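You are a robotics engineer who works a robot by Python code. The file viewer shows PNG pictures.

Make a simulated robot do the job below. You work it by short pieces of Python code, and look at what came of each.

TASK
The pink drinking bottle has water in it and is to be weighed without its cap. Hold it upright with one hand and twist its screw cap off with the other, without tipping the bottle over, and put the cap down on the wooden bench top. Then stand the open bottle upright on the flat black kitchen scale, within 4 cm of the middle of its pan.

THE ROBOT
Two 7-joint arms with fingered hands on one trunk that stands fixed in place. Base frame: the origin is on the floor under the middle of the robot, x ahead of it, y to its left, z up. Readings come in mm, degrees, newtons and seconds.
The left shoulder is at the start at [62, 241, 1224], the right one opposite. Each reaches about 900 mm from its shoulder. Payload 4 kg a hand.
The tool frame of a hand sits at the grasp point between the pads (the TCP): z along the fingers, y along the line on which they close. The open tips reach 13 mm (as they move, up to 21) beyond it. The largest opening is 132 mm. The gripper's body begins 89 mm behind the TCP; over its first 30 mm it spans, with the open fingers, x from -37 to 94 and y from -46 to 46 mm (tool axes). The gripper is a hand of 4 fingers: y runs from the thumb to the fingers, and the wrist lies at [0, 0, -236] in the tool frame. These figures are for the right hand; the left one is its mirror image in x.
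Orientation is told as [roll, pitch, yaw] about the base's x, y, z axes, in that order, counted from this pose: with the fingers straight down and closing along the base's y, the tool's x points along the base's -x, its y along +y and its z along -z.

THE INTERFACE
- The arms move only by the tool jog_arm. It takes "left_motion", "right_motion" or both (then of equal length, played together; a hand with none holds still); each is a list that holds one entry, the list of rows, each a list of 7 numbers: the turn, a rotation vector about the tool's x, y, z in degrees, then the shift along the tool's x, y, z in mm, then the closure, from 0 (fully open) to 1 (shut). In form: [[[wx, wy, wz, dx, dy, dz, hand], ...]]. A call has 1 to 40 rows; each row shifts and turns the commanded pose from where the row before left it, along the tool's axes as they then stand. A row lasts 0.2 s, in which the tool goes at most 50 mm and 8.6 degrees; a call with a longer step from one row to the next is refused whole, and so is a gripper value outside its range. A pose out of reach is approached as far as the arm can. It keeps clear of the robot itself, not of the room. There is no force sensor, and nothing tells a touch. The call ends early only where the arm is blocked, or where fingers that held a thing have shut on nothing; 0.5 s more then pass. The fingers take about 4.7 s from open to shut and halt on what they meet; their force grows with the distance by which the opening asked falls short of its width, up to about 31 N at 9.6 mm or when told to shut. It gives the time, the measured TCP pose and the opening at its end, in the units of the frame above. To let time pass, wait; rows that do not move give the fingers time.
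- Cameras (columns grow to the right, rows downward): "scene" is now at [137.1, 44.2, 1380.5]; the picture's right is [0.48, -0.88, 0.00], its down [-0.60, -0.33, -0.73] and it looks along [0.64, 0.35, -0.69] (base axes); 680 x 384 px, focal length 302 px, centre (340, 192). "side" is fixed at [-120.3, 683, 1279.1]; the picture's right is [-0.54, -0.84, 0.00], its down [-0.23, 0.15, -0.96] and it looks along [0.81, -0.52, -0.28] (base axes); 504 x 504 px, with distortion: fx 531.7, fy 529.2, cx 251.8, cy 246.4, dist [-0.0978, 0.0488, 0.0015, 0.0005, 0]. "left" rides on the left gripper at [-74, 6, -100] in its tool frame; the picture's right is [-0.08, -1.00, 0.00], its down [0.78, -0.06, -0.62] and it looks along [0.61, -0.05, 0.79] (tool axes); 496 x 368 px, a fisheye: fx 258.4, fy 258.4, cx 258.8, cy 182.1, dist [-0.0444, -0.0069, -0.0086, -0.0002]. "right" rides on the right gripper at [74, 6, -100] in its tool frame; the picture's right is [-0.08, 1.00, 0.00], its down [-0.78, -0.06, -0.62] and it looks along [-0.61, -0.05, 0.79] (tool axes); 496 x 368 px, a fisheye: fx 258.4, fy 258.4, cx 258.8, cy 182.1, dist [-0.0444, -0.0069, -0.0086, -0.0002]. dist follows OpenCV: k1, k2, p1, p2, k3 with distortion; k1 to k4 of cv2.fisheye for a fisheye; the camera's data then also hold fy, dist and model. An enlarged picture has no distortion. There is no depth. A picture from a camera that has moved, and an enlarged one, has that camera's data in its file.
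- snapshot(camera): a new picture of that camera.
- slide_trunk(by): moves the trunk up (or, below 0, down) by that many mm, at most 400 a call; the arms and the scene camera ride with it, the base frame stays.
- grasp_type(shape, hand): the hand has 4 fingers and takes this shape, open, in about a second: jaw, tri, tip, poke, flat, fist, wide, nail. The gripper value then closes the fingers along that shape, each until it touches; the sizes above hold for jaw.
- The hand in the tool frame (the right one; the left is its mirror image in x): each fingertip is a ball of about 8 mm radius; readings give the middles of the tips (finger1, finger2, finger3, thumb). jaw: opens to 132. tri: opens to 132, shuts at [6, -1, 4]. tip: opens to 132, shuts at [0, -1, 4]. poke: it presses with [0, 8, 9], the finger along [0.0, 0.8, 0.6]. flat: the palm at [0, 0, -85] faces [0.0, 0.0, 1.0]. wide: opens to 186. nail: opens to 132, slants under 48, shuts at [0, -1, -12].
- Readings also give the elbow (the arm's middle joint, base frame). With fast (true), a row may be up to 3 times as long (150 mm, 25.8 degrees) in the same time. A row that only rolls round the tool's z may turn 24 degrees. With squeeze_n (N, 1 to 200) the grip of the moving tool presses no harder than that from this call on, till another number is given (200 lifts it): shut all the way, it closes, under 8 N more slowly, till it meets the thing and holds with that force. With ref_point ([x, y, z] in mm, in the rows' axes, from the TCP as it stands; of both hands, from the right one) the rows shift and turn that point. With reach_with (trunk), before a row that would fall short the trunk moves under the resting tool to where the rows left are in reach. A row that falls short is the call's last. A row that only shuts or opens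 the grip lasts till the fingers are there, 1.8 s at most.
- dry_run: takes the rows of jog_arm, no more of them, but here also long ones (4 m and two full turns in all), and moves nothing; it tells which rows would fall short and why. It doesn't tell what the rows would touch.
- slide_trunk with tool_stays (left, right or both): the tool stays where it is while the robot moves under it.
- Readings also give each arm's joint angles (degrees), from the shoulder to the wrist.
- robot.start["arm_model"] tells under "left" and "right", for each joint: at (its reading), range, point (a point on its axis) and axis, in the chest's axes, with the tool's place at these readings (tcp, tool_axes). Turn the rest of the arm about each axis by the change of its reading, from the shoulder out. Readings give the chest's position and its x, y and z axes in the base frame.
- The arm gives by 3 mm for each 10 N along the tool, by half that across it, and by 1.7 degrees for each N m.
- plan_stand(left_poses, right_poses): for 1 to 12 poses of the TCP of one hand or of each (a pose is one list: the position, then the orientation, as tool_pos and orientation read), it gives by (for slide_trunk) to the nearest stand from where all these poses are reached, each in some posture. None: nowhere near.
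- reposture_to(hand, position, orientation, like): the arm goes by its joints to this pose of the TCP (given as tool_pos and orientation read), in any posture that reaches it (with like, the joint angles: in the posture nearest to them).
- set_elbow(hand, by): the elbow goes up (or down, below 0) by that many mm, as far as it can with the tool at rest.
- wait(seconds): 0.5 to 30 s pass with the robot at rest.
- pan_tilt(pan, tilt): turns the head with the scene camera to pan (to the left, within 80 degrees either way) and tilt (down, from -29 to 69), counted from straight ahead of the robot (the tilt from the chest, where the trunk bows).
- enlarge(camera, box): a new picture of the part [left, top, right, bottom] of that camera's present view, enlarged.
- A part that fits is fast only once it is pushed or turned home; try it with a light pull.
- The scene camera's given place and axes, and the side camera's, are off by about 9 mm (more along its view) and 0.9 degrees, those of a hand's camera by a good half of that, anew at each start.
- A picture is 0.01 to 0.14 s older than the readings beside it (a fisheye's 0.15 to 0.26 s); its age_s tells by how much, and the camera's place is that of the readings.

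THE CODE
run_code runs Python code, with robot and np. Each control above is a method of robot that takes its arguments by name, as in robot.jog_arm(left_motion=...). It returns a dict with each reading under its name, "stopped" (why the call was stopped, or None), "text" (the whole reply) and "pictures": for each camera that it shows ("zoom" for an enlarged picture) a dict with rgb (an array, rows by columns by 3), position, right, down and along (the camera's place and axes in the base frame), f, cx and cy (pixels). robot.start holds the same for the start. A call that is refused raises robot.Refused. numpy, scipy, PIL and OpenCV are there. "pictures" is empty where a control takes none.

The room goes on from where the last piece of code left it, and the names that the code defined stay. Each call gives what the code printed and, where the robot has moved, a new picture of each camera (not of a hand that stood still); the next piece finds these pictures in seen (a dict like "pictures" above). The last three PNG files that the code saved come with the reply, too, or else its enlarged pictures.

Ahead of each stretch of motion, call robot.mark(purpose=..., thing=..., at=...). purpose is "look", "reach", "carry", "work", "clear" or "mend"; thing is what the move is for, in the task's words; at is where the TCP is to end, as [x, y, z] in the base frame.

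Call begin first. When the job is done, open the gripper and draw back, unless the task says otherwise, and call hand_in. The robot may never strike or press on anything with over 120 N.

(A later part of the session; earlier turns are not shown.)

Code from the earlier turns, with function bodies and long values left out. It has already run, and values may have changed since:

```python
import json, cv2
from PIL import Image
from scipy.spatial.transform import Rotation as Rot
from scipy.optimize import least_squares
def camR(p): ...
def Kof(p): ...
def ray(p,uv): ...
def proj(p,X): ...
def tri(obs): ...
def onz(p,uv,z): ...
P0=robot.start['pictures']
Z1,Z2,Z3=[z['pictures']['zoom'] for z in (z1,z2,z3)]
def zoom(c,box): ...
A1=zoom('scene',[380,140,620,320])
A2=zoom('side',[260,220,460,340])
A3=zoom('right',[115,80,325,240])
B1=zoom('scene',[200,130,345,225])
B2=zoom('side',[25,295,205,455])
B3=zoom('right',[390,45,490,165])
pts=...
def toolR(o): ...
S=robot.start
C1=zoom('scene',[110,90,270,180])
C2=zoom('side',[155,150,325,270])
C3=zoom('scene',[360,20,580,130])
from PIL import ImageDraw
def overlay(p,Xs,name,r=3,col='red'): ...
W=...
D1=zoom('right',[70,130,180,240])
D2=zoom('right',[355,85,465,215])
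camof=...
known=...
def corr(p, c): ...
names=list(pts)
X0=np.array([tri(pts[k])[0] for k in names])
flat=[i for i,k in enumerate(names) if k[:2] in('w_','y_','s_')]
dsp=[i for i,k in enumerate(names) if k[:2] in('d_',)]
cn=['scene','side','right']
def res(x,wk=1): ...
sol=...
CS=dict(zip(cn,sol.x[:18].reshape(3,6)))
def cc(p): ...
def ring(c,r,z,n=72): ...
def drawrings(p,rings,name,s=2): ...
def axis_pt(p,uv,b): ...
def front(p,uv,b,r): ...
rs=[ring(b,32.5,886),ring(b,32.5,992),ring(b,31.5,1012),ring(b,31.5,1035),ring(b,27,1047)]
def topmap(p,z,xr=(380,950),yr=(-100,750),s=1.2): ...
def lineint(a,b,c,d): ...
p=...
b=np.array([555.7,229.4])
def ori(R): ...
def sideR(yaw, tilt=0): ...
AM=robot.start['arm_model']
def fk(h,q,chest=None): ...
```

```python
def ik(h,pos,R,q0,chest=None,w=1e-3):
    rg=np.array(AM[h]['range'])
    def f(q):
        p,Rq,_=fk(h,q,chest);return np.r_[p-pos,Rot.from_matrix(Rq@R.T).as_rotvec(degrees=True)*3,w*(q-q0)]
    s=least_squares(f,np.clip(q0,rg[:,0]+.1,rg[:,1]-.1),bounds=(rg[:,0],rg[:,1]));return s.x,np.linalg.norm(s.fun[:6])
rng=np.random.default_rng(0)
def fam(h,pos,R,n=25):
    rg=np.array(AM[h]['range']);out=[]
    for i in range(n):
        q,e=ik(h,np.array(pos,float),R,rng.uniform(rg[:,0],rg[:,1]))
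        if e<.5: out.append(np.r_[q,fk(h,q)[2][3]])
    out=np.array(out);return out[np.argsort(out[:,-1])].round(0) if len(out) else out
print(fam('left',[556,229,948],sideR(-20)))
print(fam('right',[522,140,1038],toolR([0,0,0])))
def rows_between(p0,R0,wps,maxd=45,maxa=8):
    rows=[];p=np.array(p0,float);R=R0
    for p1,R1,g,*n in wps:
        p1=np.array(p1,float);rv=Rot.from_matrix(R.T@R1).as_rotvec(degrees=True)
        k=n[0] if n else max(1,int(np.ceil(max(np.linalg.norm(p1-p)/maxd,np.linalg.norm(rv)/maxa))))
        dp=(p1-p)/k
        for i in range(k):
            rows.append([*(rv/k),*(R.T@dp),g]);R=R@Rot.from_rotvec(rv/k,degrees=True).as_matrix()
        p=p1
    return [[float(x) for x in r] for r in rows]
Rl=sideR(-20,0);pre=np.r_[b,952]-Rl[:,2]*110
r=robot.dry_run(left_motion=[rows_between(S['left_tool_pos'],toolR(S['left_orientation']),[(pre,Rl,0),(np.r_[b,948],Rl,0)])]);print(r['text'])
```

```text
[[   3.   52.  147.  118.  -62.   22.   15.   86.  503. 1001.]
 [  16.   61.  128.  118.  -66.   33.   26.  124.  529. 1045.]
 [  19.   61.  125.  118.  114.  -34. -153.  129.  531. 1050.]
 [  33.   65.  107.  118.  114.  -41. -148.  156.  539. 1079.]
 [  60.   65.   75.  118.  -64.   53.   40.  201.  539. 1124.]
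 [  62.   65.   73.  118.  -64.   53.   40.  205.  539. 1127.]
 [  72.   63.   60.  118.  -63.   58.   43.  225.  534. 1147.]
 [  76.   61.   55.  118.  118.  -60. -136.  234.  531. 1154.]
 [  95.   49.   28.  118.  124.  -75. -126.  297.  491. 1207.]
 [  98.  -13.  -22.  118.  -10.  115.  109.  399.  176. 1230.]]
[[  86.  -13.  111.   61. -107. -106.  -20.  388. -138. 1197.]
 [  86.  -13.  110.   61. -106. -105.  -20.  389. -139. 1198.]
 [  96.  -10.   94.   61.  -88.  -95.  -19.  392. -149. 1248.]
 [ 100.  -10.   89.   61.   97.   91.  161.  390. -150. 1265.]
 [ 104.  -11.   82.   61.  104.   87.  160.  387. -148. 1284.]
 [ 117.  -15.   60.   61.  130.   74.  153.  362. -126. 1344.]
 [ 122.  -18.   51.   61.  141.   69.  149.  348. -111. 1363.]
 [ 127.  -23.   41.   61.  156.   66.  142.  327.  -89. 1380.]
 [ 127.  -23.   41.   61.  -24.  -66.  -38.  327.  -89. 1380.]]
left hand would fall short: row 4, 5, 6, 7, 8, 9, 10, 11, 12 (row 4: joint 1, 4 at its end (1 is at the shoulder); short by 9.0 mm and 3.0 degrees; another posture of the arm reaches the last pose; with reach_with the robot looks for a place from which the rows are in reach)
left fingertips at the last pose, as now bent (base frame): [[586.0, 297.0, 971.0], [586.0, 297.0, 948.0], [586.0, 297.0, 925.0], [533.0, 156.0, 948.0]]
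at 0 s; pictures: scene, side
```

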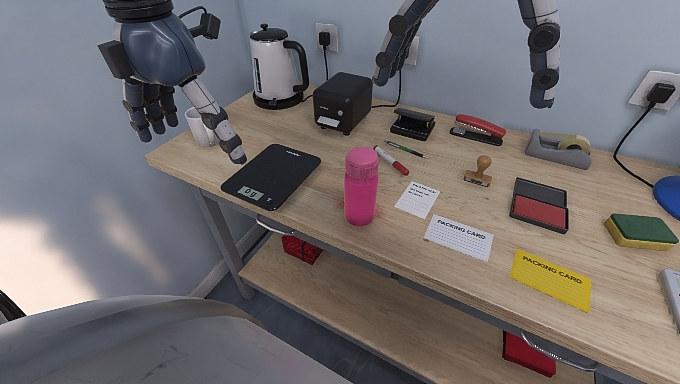

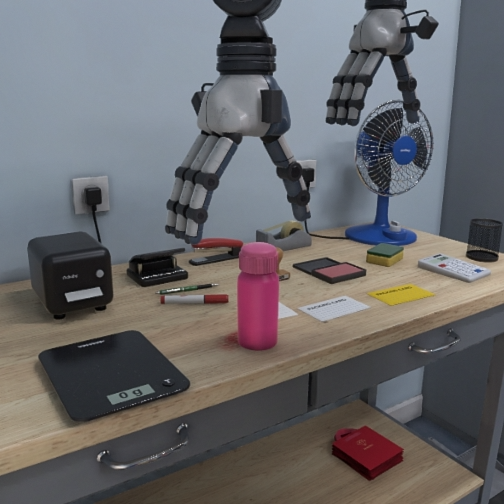

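```python
print({k:v for k,v in r.items() if k not in('pictures','text')})
q0=np.array(S['left_joint angles'])
Rl=sideR(-30,0);pre=np.r_[b,962]-Rl[:,2]*115
print(pre)
for seed in ([50,65,85,118,-64,45,36],[50,65,85,118,115,-45,-140],[80,65,55,118,-60,55,45]):
    q1,e=ik('left',pre,Rl,np.array(seed,float),w=1e-2);print(q1,e)
    for s in np.linspace(0,1,11):
        p,R_,J=fk('left',q0+(q1-q0)*s);print('  ',p.round(),R_[:,2].round(2),R_[:,0].round(2),J[3].round(),J[5].round())
```

```text
{'stopped': None, 'left hand would fall short': 'row 4, 5, 6, 7, 8, 9, 10, 11, 12 (row 4: joint 1, 4 at its end (1 is at the shoulder); short by 9.0 mm and 3.0 degrees; another posture of the arm reaches the last pose; with reach_with the robot looks for a place from which the rows are in reach)', 'left fingertips at the last pose, as now bent (base frame)': [[586.0, 297.0, 971.0], [586.0, 297.0, 948.0], [586.0, 297.0, 925.0], [533.0, 156.0, 948.0]]}
[456.11 286.9  962.  ]
[ 47.54  85.16  80.68 124.2  -95.11  45.49  63.2 ] 0.004175467617230965
   [ 345.  386. 1159.] [-0. -0. -1.] [-1.  0.  0.] [ 159.  178. 1548.] [ 345.  386. 1395.]
   [ 342.  376. 1056.] [-0.22  0.02 -0.98] [-0.94  0.25  0.22] [ 231.  232. 1523.] [ 394.  370. 1287.]
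   [332. 342. 962.] [-0.32 -0.   -0.95] [-0.82  0.5   0.27] [ 291.  285. 1477.] [ 407.  342. 1186.]
   [318. 283. 883.] [-0.33 -0.12 -0.94] [-0.7   0.69  0.16] [ 331.  337. 1415.] [ 396.  310. 1104.]
   [307. 207. 831.] [-0.28 -0.32 -0.91] [-0.64  0.76 -0.07] [ 349.  386. 1345.] [ 373.  282. 1045.]
   [313. 134. 811.] [-0.15 -0.55 -0.82] [-0.64  0.69 -0.34] [ 342.  433. 1275.] [ 350.  263. 1006.]
   [342.  88. 819.] [ 0.05 -0.73 -0.68] [-0.64  0.5  -0.58] [ 314.  475. 1215.] [329. 260. 981.]
   [387.  86. 843.] [ 0.32 -0.8  -0.51] [-0.59  0.26 -0.76] [ 267.  512. 1172.] [312. 274. 965.]
   [431. 131. 874.] [ 0.58 -0.74 -0.34] [-0.45  0.06 -0.89] [ 210.  543. 1150.] [295. 306. 954.]
   [457. 207. 912.] [ 0.77 -0.61 -0.17] [-0.24 -0.04 -0.97] [ 151.  566. 1153.] [274. 352. 952.]
   [456. 287. 962.] [ 0.87 -0.5  -0.  ] [-0.  0. -1.] [  99.  581. 1179.] [251. 405. 962.]
[  47.5    85.17   80.74  124.22   84.91  -45.47 -116.82] 0.003796073155743706
   [ 345.  386. 1159.] [-0. -0. -1.] [-1.  0.  0.] [ 159.  178. 1548.] [ 345.  386. 1395.]
   [ 351.  308. 1063.] [-0.18 -0.26 -0.95] [-0.94  0.34  0.08] [ 231.  232. 1523.] [ 394.  370. 1287.]
   [331. 222. 997.] [-0.32 -0.51 -0.8 ] [-0.83  0.56 -0.03] [ 291.  285. 1477.] [ 407.  342. 1186.]
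   [306. 139. 969.] [-0.38 -0.73 -0.57] [-0.76  0.6  -0.26] [ 331.  337. 1415.] [ 396.  310. 1104.]
   [294.  72. 970.] [-0.33 -0.89 -0.32] [-0.74  0.45 -0.49] [ 349.  386. 1345.] [ 373.  282. 1045.]
   [306.  32. 987.] [-0.19 -0.98 -0.08] [-0.72  0.19 -0.67] [ 342.  433. 1275.] [ 350.  263. 1006.]
   [ 339.   25. 1003.] [ 0.04 -0.99  0.09] [-0.64 -0.1  -0.76] [ 314.  475. 1215.] [329. 260. 981.]
   [ 382.   53. 1006.] [ 0.3  -0.94  0.18] [-0.48 -0.31 -0.82] [ 267.  512. 1172.] [312. 274. 965.]
   [422. 112. 995.] [ 0.54 -0.82  0.17] [-0.27 -0.37 -0.89] [ 210.  543. 1150.] [295. 306. 954.]
   [448. 194. 977.] [ 0.74 -0.67  0.1 ] [-0.1  -0.25 -0.96] [ 151.  566. 1153.] [274. 352. 952.]
   [456. 287. 962.] [ 0.87 -0.5  -0.  ] [-0.  0. -1.] [  99.  581. 1179.] [251. 405. 962.]
[ 78.2   83.71  48.16 124.21 -93.31  48.97  62.85] 0.003601675769781838
   [ 345.  386. 1159.] [-0. -0. -1.] [-1.  0.  0.] [ 159.  178. 1548.] [ 345.  386. 1395.]
   [ 345.  394. 1076.] [-0.16  0.04 -0.99] [-0.97  0.2   0.16] [ 214.  232. 1533.] [ 382.  385. 1309.]
   [347. 384. 996.] [-0.21  0.04 -0.98] [-0.89  0.41  0.21] [ 261.  287. 1501.] [ 398.  374. 1227.]
   [350. 352. 922.] [-0.19 -0.03 -0.98] [-0.8   0.58  0.14] [ 296.  339. 1456.] [ 396.  359. 1154.]
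   [355. 301. 864.] [-0.12 -0.18 -0.98] [-0.73  0.69 -0.03] [ 316.  390. 1402.] [ 384.  343. 1094.]
   [366. 244. 829.] [ 0.   -0.37 -0.93] [-0.68  0.69 -0.27] [ 318.  436. 1345.] [ 365.  330. 1049.]
   [386. 196. 821.] [ 0.17 -0.55 -0.82] [-0.63  0.58 -0.52] [ 302.  478. 1291.] [ 345.  325. 1015.]
   [414. 173. 837.] [ 0.38 -0.66 -0.65] [-0.55  0.4  -0.73] [ 270.  514. 1244.] [324. 329. 991.]
   [442. 184. 869.] [ 0.59 -0.68 -0.44] [-0.42  0.21 -0.88] [ 225.  544. 1209.] [303. 344. 974.]
   [460. 227. 912.] [ 0.76 -0.61 -0.22] [-0.23  0.06 -0.97] [ 171.  566. 1190.] [279. 370. 964.]
   [456. 287. 962.] [ 0.87 -0.5  -0.  ] [ 0.  0. -1.] [ 114.  580. 1190.] [251. 405. 962.]
at 0 s; pictures: none, as the robot has not moved
```

```python
from scipy.spatial.transform import Slerp
def slerp(R0,R1,s): return R0@Rot.from_rotvec(Rot.from_matrix(R0.T@R1).as_rotvec()*s).as_matrix()
def bez(P,s):
    P=[np.array(p,float) for p in P]
    while len(P)>1: P=[a+(b_-a)*s for a,b_ in zip(P,P[1:])]
    return P[0]
pL0=np.array(S['left_tool_pos']);RL0=toolR(S['left_orientation'])
for yaw in (-30,-40):
    Rl=sideR(yaw,0);pre=np.r_[b,965]-Rl[:,2]*110
    for off in ([0,0,0],[30,60,0],[60,120,0],[0,160,0],[100,60,0]):
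        n=14
        wps=[(bez([pL0,(pL0+pre)/2+off,pre],s),slerp(RL0,Rl,s),0,1) for s in np.linspace(0,1,n+1)[1:]]
        dmin=min(np.linalg.norm(w[0]-w[1][:,2]*236-[60,241,1224]) for w in wps)
        r=robot.dry_run(left_motion=[rows_between(pL0,RL0,wps+[(np.r_[b,948],Rl,0)])]);print(yaw,off,round(dmin),r['text'].split('\n')[0][:200])
```

```text
-30 [0, 0, 0] 241 left hand would fall short: row 6, 7, 8, 9, 10, 11, 12, 13, 14 (row 6: joint 1, 4 at its end (1 is at the shoulder); short by 17.0 mm and 6.0 degrees; another posture of the arm reaches the last pose;
-30 [30, 60, 0] 271 every row is in reach
-30 [60, 120, 0] 302 every row is in reach
-30 [0, 160, 0] 298 every row is in reach
-30 [100, 60, 0] 297 every row is in reach
-40 [0, 0, 0] 271 every row is in reach
-40 [30, 60, 0] 302 every row is in reach
-40 [60, 120, 0] 334 every row is in reach
-40 [0, 160, 0] 330 every row is in reach
-40 [100, 60, 0] 328 every row is in reach
at 0 s; pictures: scene, side
```

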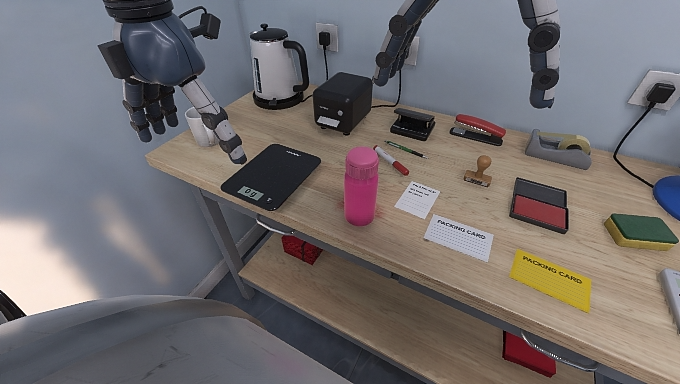

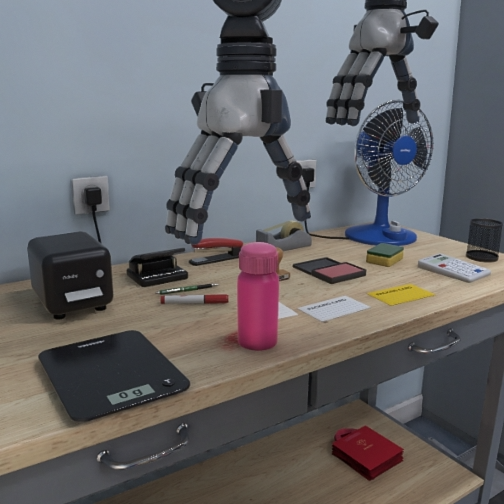

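```python
Rl=sideR(-38,0);pre=np.r_[b,958]-Rl[:,2]*105
wps=[(bez([pL0,(pL0+pre)/2+[10,70,-20],pre],s),slerp(RL0,Rl,s),0,1) for s in np.linspace(0,1,15)[1:]]
later=[(np.r_[b,948],Rl,0),([522,140,960],sideR(-45),0),([522,140,948],sideR(-45),0),([530,200,990],sideR(-38),0),([572,480,985],sideR(-5),0),([572,480,964],sideR(-5),0)]
r=robot.dry_run(left_motion=[rows_between(pL0,RL0,wps+later)]);print(r['text'])
if r['text'].startswith('every'):
    robot.mark(purpose='reach',thing='pink drinking bottle',at=[float(x) for x in np.r_[b,948]-Rl[:,2]*7])
    st=robot.jog_arm(left_motion=[rows_between(pL0,RL0,wps)]);print(st['text'])
```

```text
every row is in reach
left fingertips at the last pose, as now bent (base frame): [[583.0, 553.0, 986.0], [583.0, 553.0, 963.0], [583.0, 553.0, 940.0], [569.0, 403.0, 964.0]]
t: 3.3
left_tool_pos: [472.1, 293.8, 959.2]
left_orientation: [-9.0, -89.8, -28.7]
left_gripper_width: 131.9
left_shape: jaw
left_fingertips: [[-23.1, 73.7, 4.6], [-0.5, 73.7, 5.3], [23.8, 73.8, 4.6], [0.8, -76.1, 4.0]]
left_joint angles: [113.0, 63.6, 2.9, 116.3, 86.6, -67.0, -104.3]
left_elbow: [215.5, 547.6, 1250.0]
right_tool_pos: [452.2, 83.4, 1258.8]
right_orientation: [0.0, -0.1, 0.0]
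right_gripper_width: 132.2
right_shape: jaw
right_fingertips: [[22.6, 74.2, 4.8], [0.0, 73.5, 5.1], [-22.7, 74.0, 3.8], [0.1, -74.6, 4.1]]
right_joint angles: [149.8, -8.0, 55.0, 70.0, -22.2, -84.5, -35.6]
right_elbow: [257.5, -169.5, 1497.8]
left joints allow a turn about the tool's z of: [70.0, -270.0]
trunk travel left (down, up): [-236.0, 115.0]
chest position: [41.9, 0.1, 1224.7]
chest axes: [[0.999, 0.0001, -0.0441], [-0.0001, 1.0, 0.0001], [0.0441, -0.0001, 0.999]]
head pan, tilt: [28.8, 43.3]
at 3 s; pictures: scene, left, side
```

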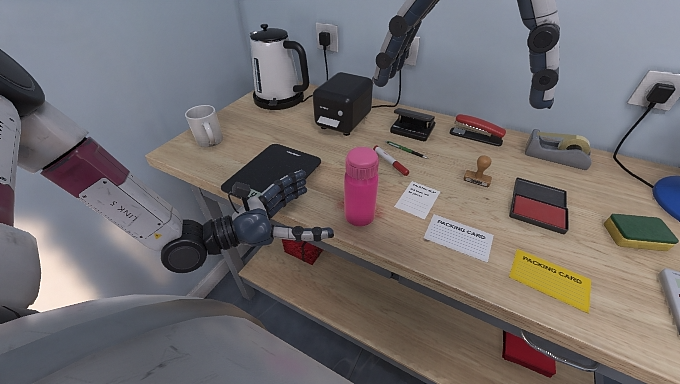

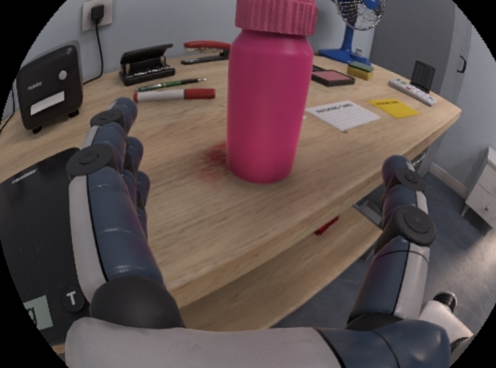

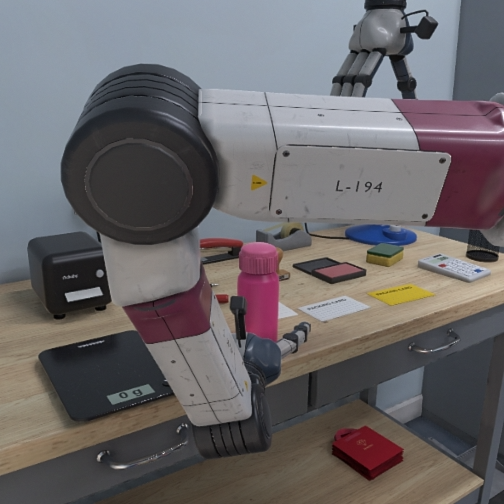

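```python
E1=zoom('left',[170,0,370,200]);E2=zoom('side',[205,230,335,400]);E3=zoom('scene',[220,140,400,260])
def brings(b,z0=880.5): return [ring(b,34,z0+6),ring(b,34,z0+112),ring(b,31.5,z0+134),ring(b,31.5,z0+158),ring(b,26,z0+169)]
def tips(st,h): return np.array(st[h+'_tool_pos'])+np.array(st[h+'_fingertips'])@toolR(st[h+'_orientation']).T
def balls(p,X,r=8):
    R=camR(p);a=np.linspace(0,2*np.pi,24);return [x+r*(np.outer(np.cos(a),R[0])+np.outer(np.sin(a),R[1])) for x in X]
XF=dict(zip(names,sol.x[21:].reshape(-1,3)))
drawrings(E1,brings(b)+[np.array([XF[k] for k in('w_fl','w_fr','w_nr','w_nl','w_fl')])]+balls(E1,[XF['pen']],3),'a.png')
p=corr(E2,CS['side']);drawrings(p,brings(b)+balls(p,tips(st,'left')),'b.png')
p=corr(E3,CS['scene']);drawrings(p,brings(b)+balls(p,tips(st,'left')),'c.png')
```

```text
at 3 s; pictures: a.png, b.png, c.png
```

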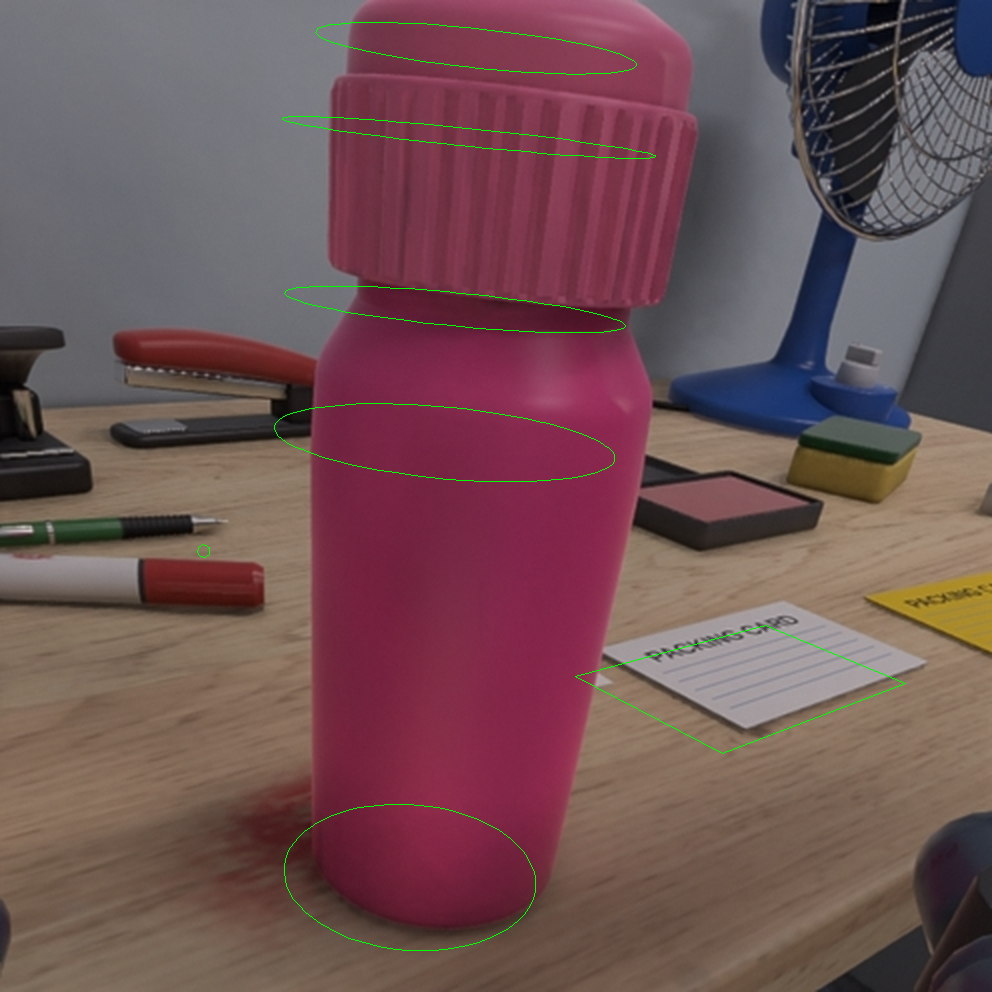

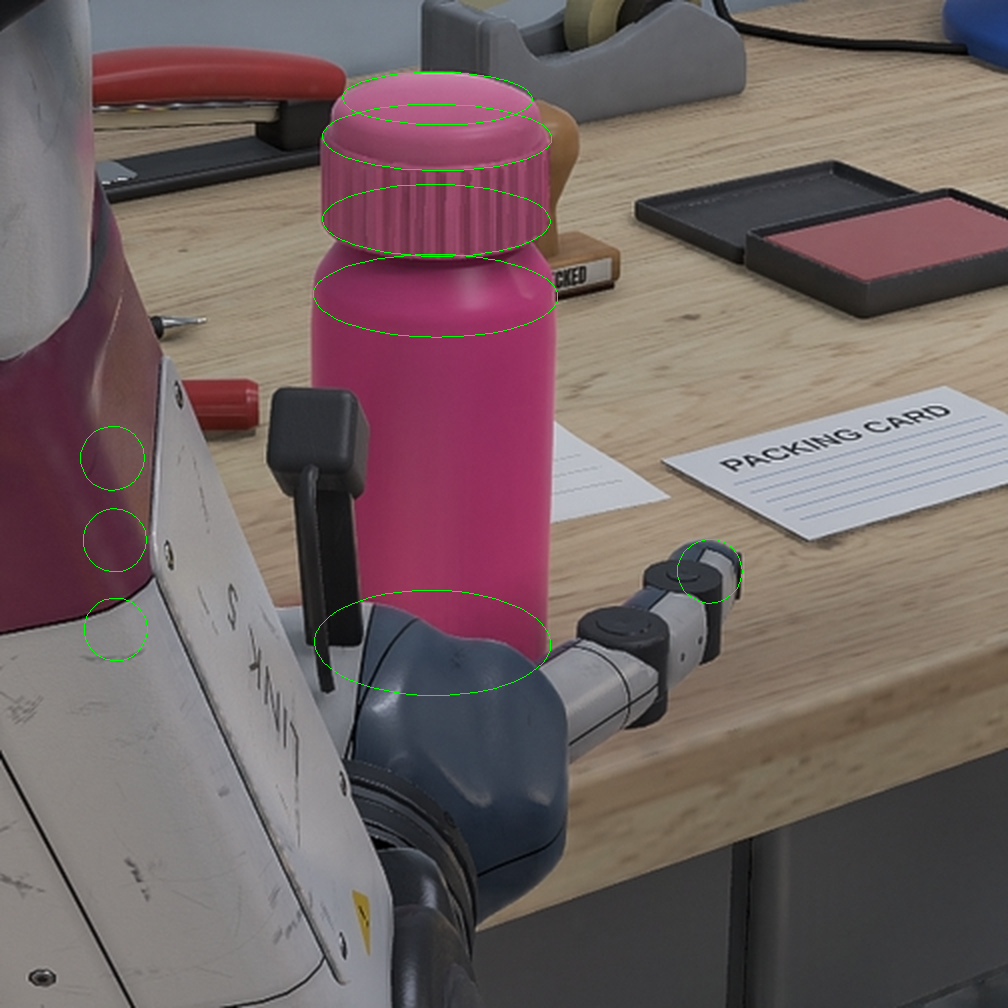

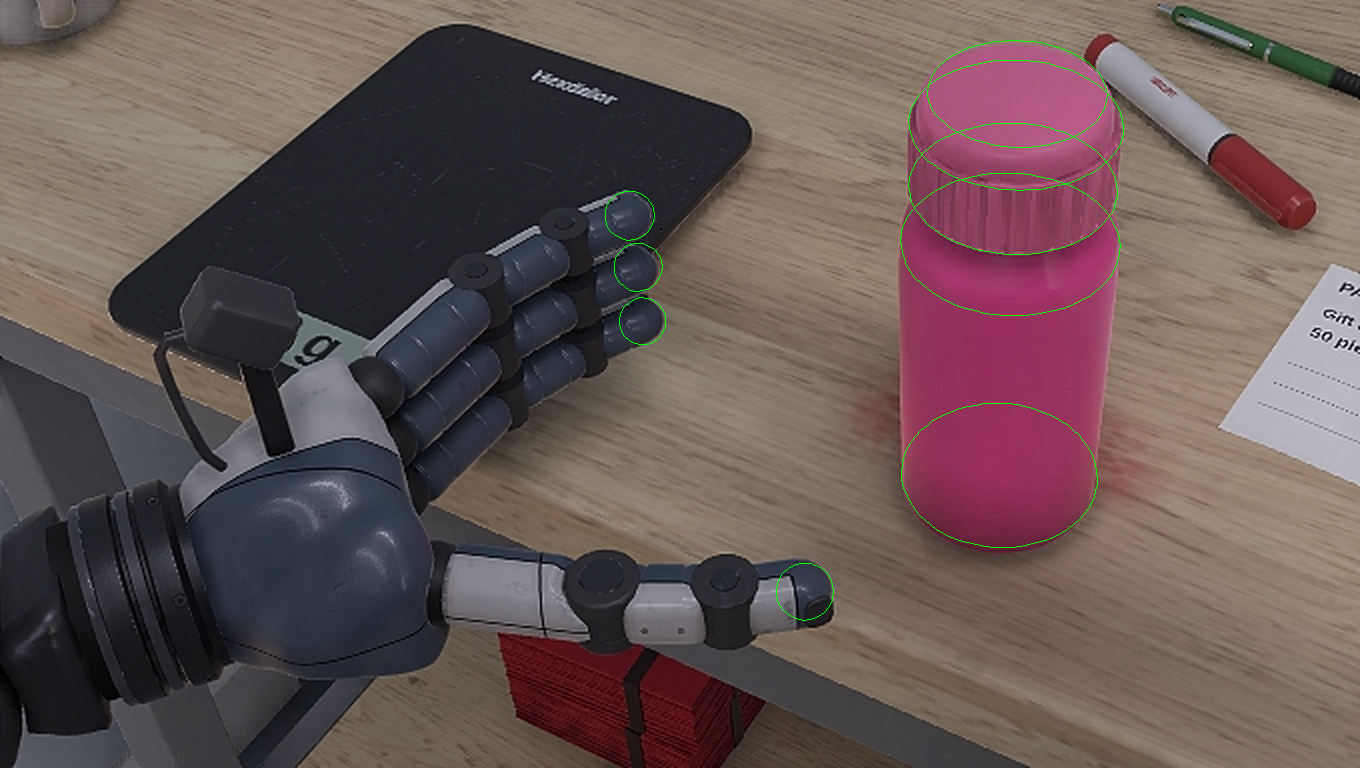

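```python
def pose(st,h): return np.array(st[h+'_tool_pos']),toolR(st[h+'_orientation'])
def show(st,hs=('left','right')):
    print('t',st['t'],'stopped',st['stopped'])
    for h in hs:
        for k in ('tool_pos','orientation','gripper_width','fingertips','joint angles','elbow'): print(' ',h,k,st[h+'_'+k])
    print([ (k,v) for k,v in st.items() if 'allow' in k or k=='chest position'])
gL=np.r_[b,948]-Rl@np.array([0,-1,7])
p0,R0=pose(st,'left')
wps=[(p0+(gL-p0)*s,Rl,g,1) for s,g in zip([.15,.38,.61,.8,.93,1],[.04,.08,.12,.16,.2,.25])]
rows=rows_between(p0,R0,wps)+[[0,0,0,0,0,0,1.]]
st=robot.jog_arm(left_motion=[rows]);show(st,['left']);print(gL)
```

```text
t 7.2 stopped None
  left tool_pos [550.7, 232.7, 946.3]
  left orientation [-115.2, -89.7, 76.9]
  left gripper_width 60.2
  left fingertips [[-23.9, 36.1, 4.8], [-0.1, 35.9, 4.4], [23.0, 35.8, 5.1], [-0.3, -41.6, 3.4]]
  left joint angles [101.1, 50.9, 19.5, 108.5, 99.2, -65.5, -104.9]
  left elbow [288.3, 503.9, 1230.3]
[("left joints allow a turn about the tool's z of", [70.0, -280.0]), ('chest position', [41.9, 0.2, 1224.7])]
[550.8 234.5 948. ]
at 7 s; pictures: scene, left, side
```

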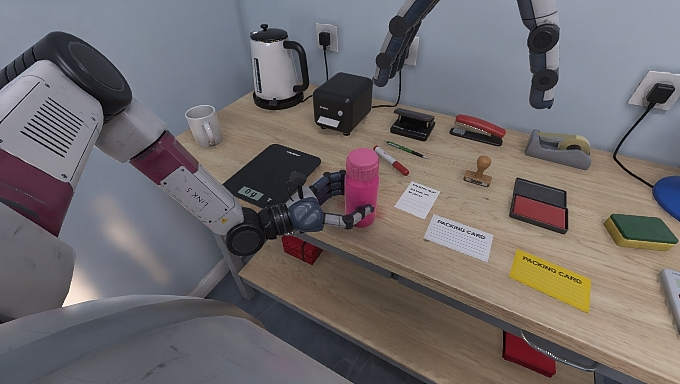

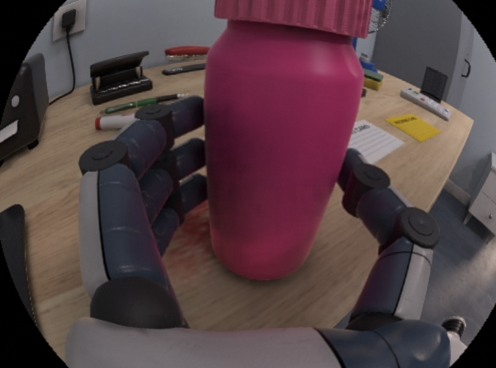

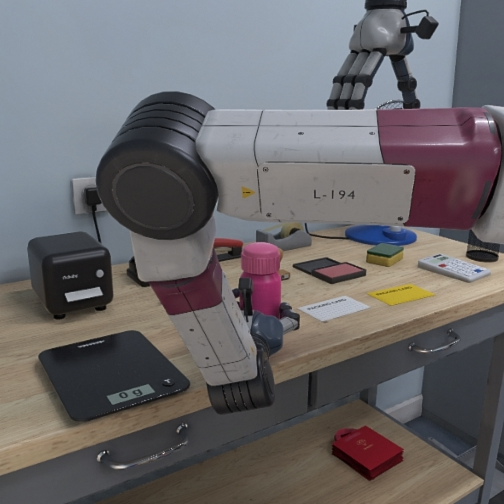

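```python
E2=zoom('side',[205,230,335,360]);E3=zoom('scene',[290,140,420,240]);E4=zoom('right',[300,65,400,160])
p=corr(E2,CS['side']);drawrings(p,brings(b)+balls(p,tips(st,'left')),'b.png')
p=corr(E3,CS['scene']);drawrings(p,brings(b)+balls(p,tips(st,'left')),'c.png')
p=corr(E4,CS['right']);drawrings(p,brings(b)+balls(p,tips(st,'left')),'a.png')
```

```text
at 7 s; pictures: b.png, c.png, a.png
```

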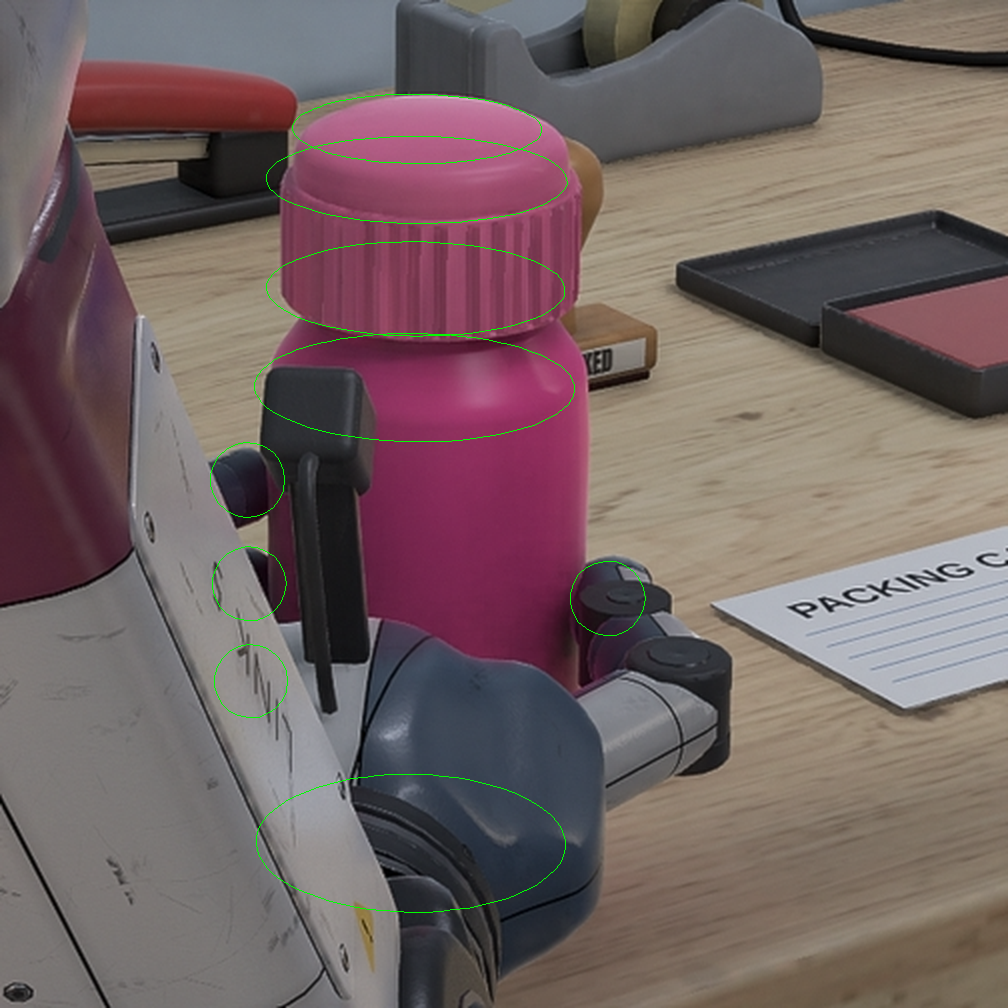

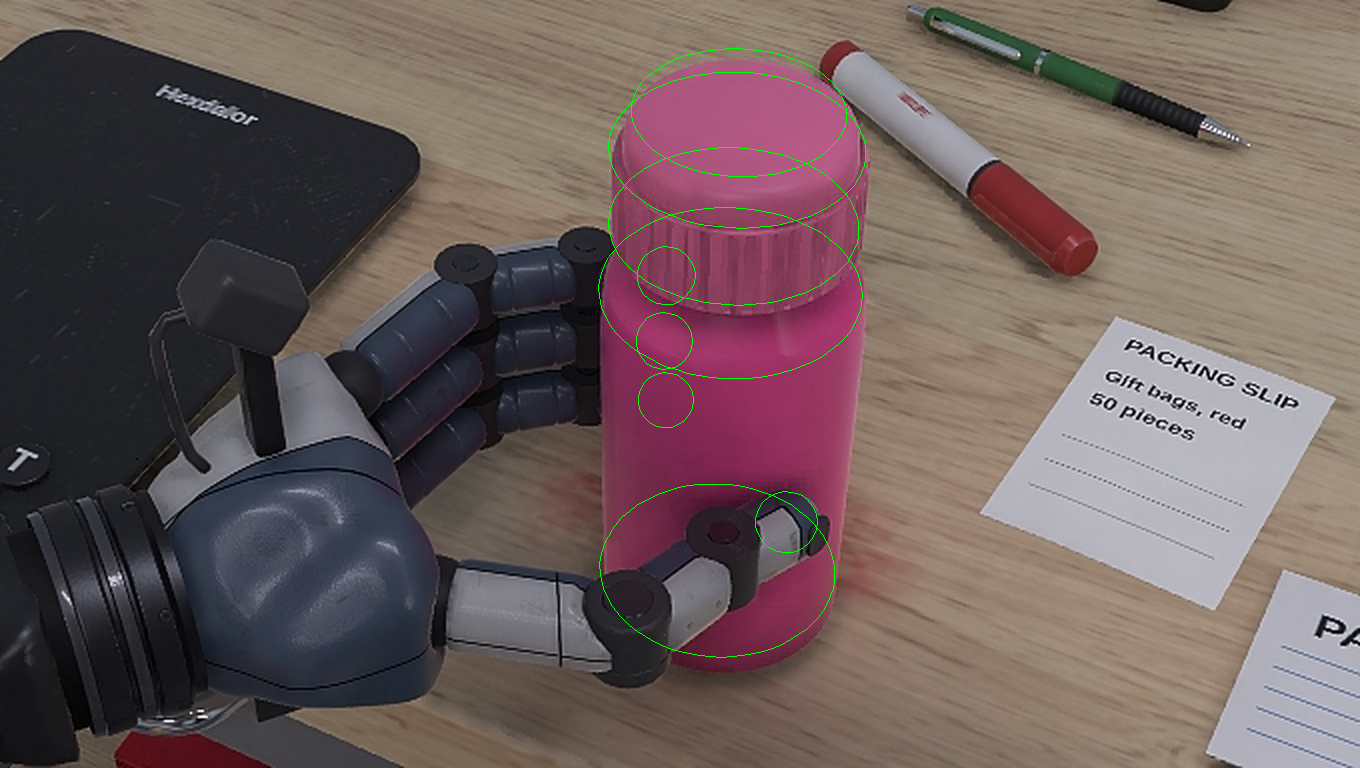

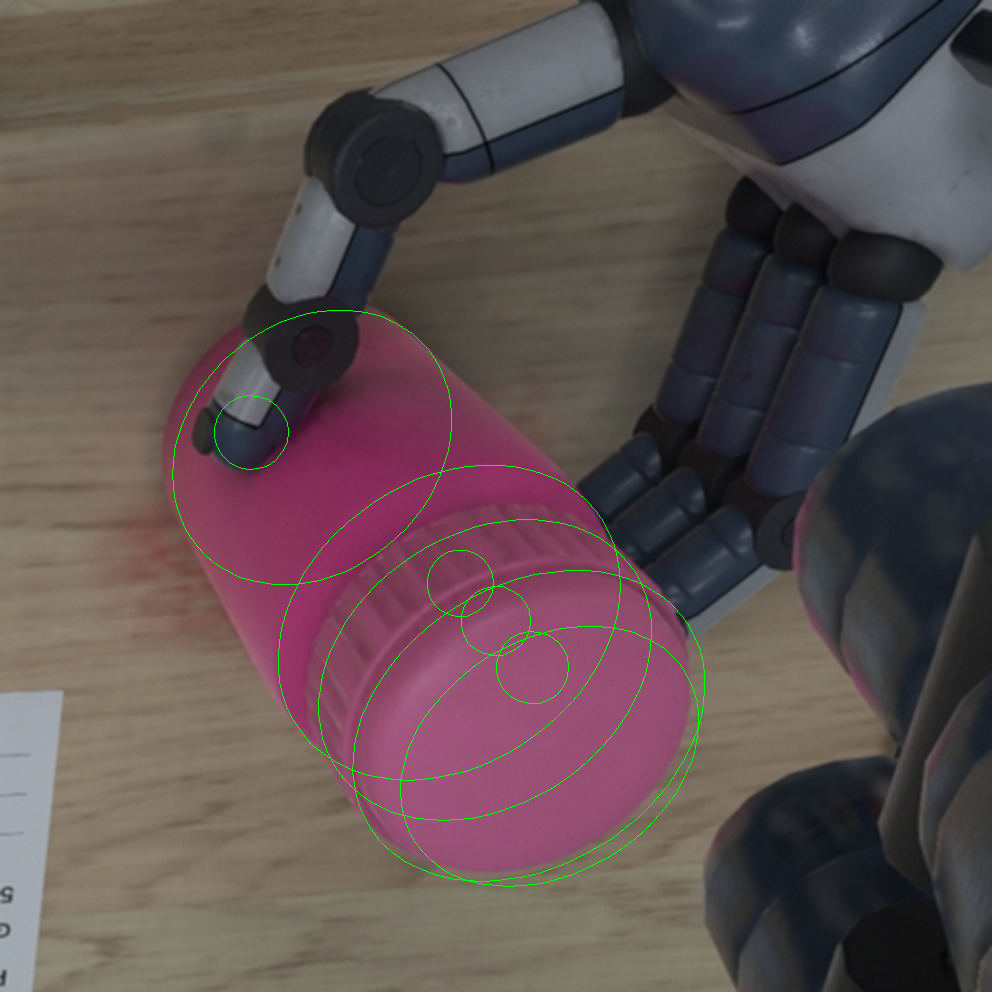

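```python
pl,Rlm=pose(st,'left');pr,Rr=pose(st,'right')
bin_=Rlm.T@(np.r_[553.3,227.0,pl[2]]-pl);print('bottle in hand',bin_)
zL=pl[2]
b2=np.array([532.,135.]);Rz=lambda a:Rot.from_euler('z',a,degrees=True).as_matrix()
Rl2=Rz(-4)@Rlm;gL2=np.r_[b2,zL]-Rl2@bin_
sm=lambda s:(lambda t:t*t*(3-2*t))(np.clip(s,0,1))
n=23;Y0=-180
wl=[];wr=[]
hov=np.r_[b2,1082]
for i in range(1,n+1):
    s=sm(i/14);wl.append((bez([pl,pl+[0,0,22],gL2+[0,0,22],gL2],s),slerp(Rlm,Rl2,sm(s)),1,1))
    s=sm(i/n);wr.append((bez([pr,np.r_[b2,1200],hov],s),toolR([0,0,Y0*i/n]),.25*i/n,1))
rowsL=rows_between(pl,Rlm,wl);rowsR=rows_between(pr,Rr,wr)
print(robot.dry_run(left_motion=[rowsL],right_motion=[rowsR])['text'])
ext=[(np.r_[b2,1030],toolR([0,0,Y0]),.25,1)]+[(np.r_[b2,1030],toolR([0,0,y]),.25,1) for y in (-120,-60,0,60,100,120,130)]+[(np.r_[b2,1080],toolR([0,0,130]),.25,1),([522,15,1060],toolR([0,0,90]),.25,1),([522,15,895],toolR([0,0,90]),.25,1)]
rr=rows_between(pr,Rr,wr+ext)
print(robot.dry_run(left_motion=[rowsL+[[0,0,0,0,0,0,1]]*(len(rr)-n)],right_motion=[rr])['text'])
print([onz(cc(A3),u,880.5) for u in [(100,80),(250,62),(450,40)]])
```

```text
bottle in hand [ 0.03 -2.86  5.57]
every row is in reach
left fingertips at the last pose, as now bent (base frame): [[558.0, 165.0, 970.0], [558.0, 165.0, 947.0], [558.0, 165.0, 924.0], [504.0, 109.0, 947.0]]
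right fingertips at the last pose, as now bent (base frame): [[555.0, 61.0, 1078.0], [532.0, 61.0, 1078.0], [509.0, 61.0, 1078.0], [532.0, 210.0, 1079.0]]
every row is in reach
left fingertips at the last pose, as now bent (base frame): [[558.0, 165.0, 970.0], [558.0, 165.0, 947.0], [558.0, 165.0, 924.0], [504.0, 109.0, 947.0]]
right fingertips at the last pose, as now bent (base frame): [[448.0, -8.0, 891.0], [448.0, 15.0, 891.0], [448.0, 38.0, 891.0], [597.0, 14.0, 892.0]]
[array([ 484.28, -138.27,  880.5 ]), array([481.84,  -5.  , 880.5 ]), array([480.25, 165.34, 880.5 ])]
at 7 s; pictures: scene, side
```

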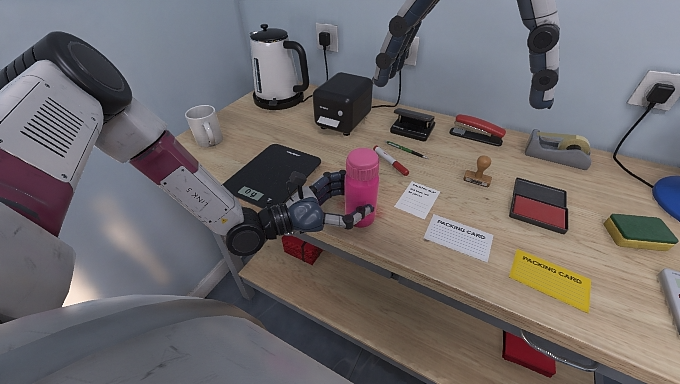

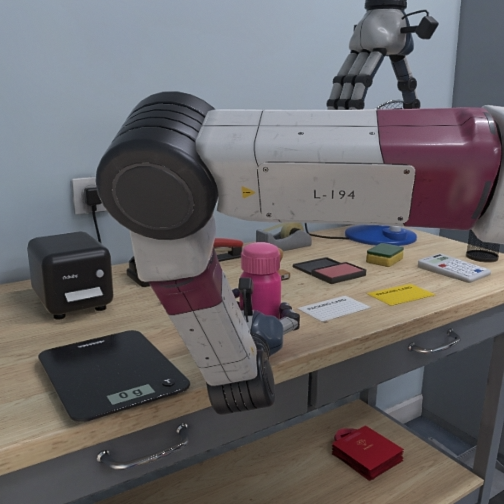

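```python
robot.mark(purpose='carry',thing='pink drinking bottle',at=[float(x) for x in gL2])
st=robot.jog_arm(left_motion=[rowsL],right_motion=[rowsR]);show(st);print(gL2)
def bpos(st):
    p,R=pose(st,'left');return p+R@bin_
bb=bpos(st);print(bb,pose(st,'left')[1][:,0])
def zoomat(c,X,mm=110):
    p=robot.snapshot(camera=c)['pictures'][c];u,v=proj(p,X)[0];h=mm*p['f']/np.linalg.norm(np.array(X)-p['position']);H,Wd=p['rgb'].shape[:2]
    z=zoom(c,[int(max(0,u-h)),int(max(0,v-h)),int(min(Wd,u+h)),int(min(H,v+h))]);return corr(z,CS[c]) if c in CS else z
for c,f in (('scene','a.png'),('side','b.png'),('right','c.png')):
    p=zoomat(c,[bb[0],bb[1],1020 if c=='right' else 985],70 if c=='right' else 115);drawrings(p,brings(bb)+balls(p,tips(st,'left'))+balls(p,tips(st,'right')),f)
```

```text
t 13.0 stopped None
  left tool_pos [531.3, 143.3, 947.0]
  left orientation [-147.0, -89.8, 104.6]
  left gripper_width 59.7
  left fingertips [[-23.9, 36.1, 4.8], [-0.1, 35.9, 4.4], [23.0, 35.8, 5.1], [-0.3, -41.6, 3.4]]
  left joint angles [96.7, 43.1, 25.5, 114.2, 106.7, -66.3, -115.7]
  left elbow [323.3, 466.2, 1217.1]
  right tool_pos [532.3, 134.2, 1083.4]
  right orientation [0.1, -0.3, 179.9]
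  right gripper_width 99.4
  right fingertips [[22.9, 57.2, 4.4], [-0.1, 58.3, 4.6], [-23.3, 57.7, 5.0], [-0.4, -59.0, 4.2]]
  right joint angles [118.8, -14.5, 63.3, 56.2, -49.6, -79.9, 150.8]
  right elbow [358.4, -129.8, 1359.8]
[("left joints allow a turn about the tool's z of", [60.0, -290.0]), ("right joints allow a turn about the tool's z of", [10.0, -330.0]), ('chest position', [42.0, 0.2, 1225.1])]
[529.8  140.87 946.3 ]
[533.49 137.43 947.  ] [ 0. -0. -1.]
at 13 s; pictures: scene, right, left, side, a.png, b.png, c.png
```

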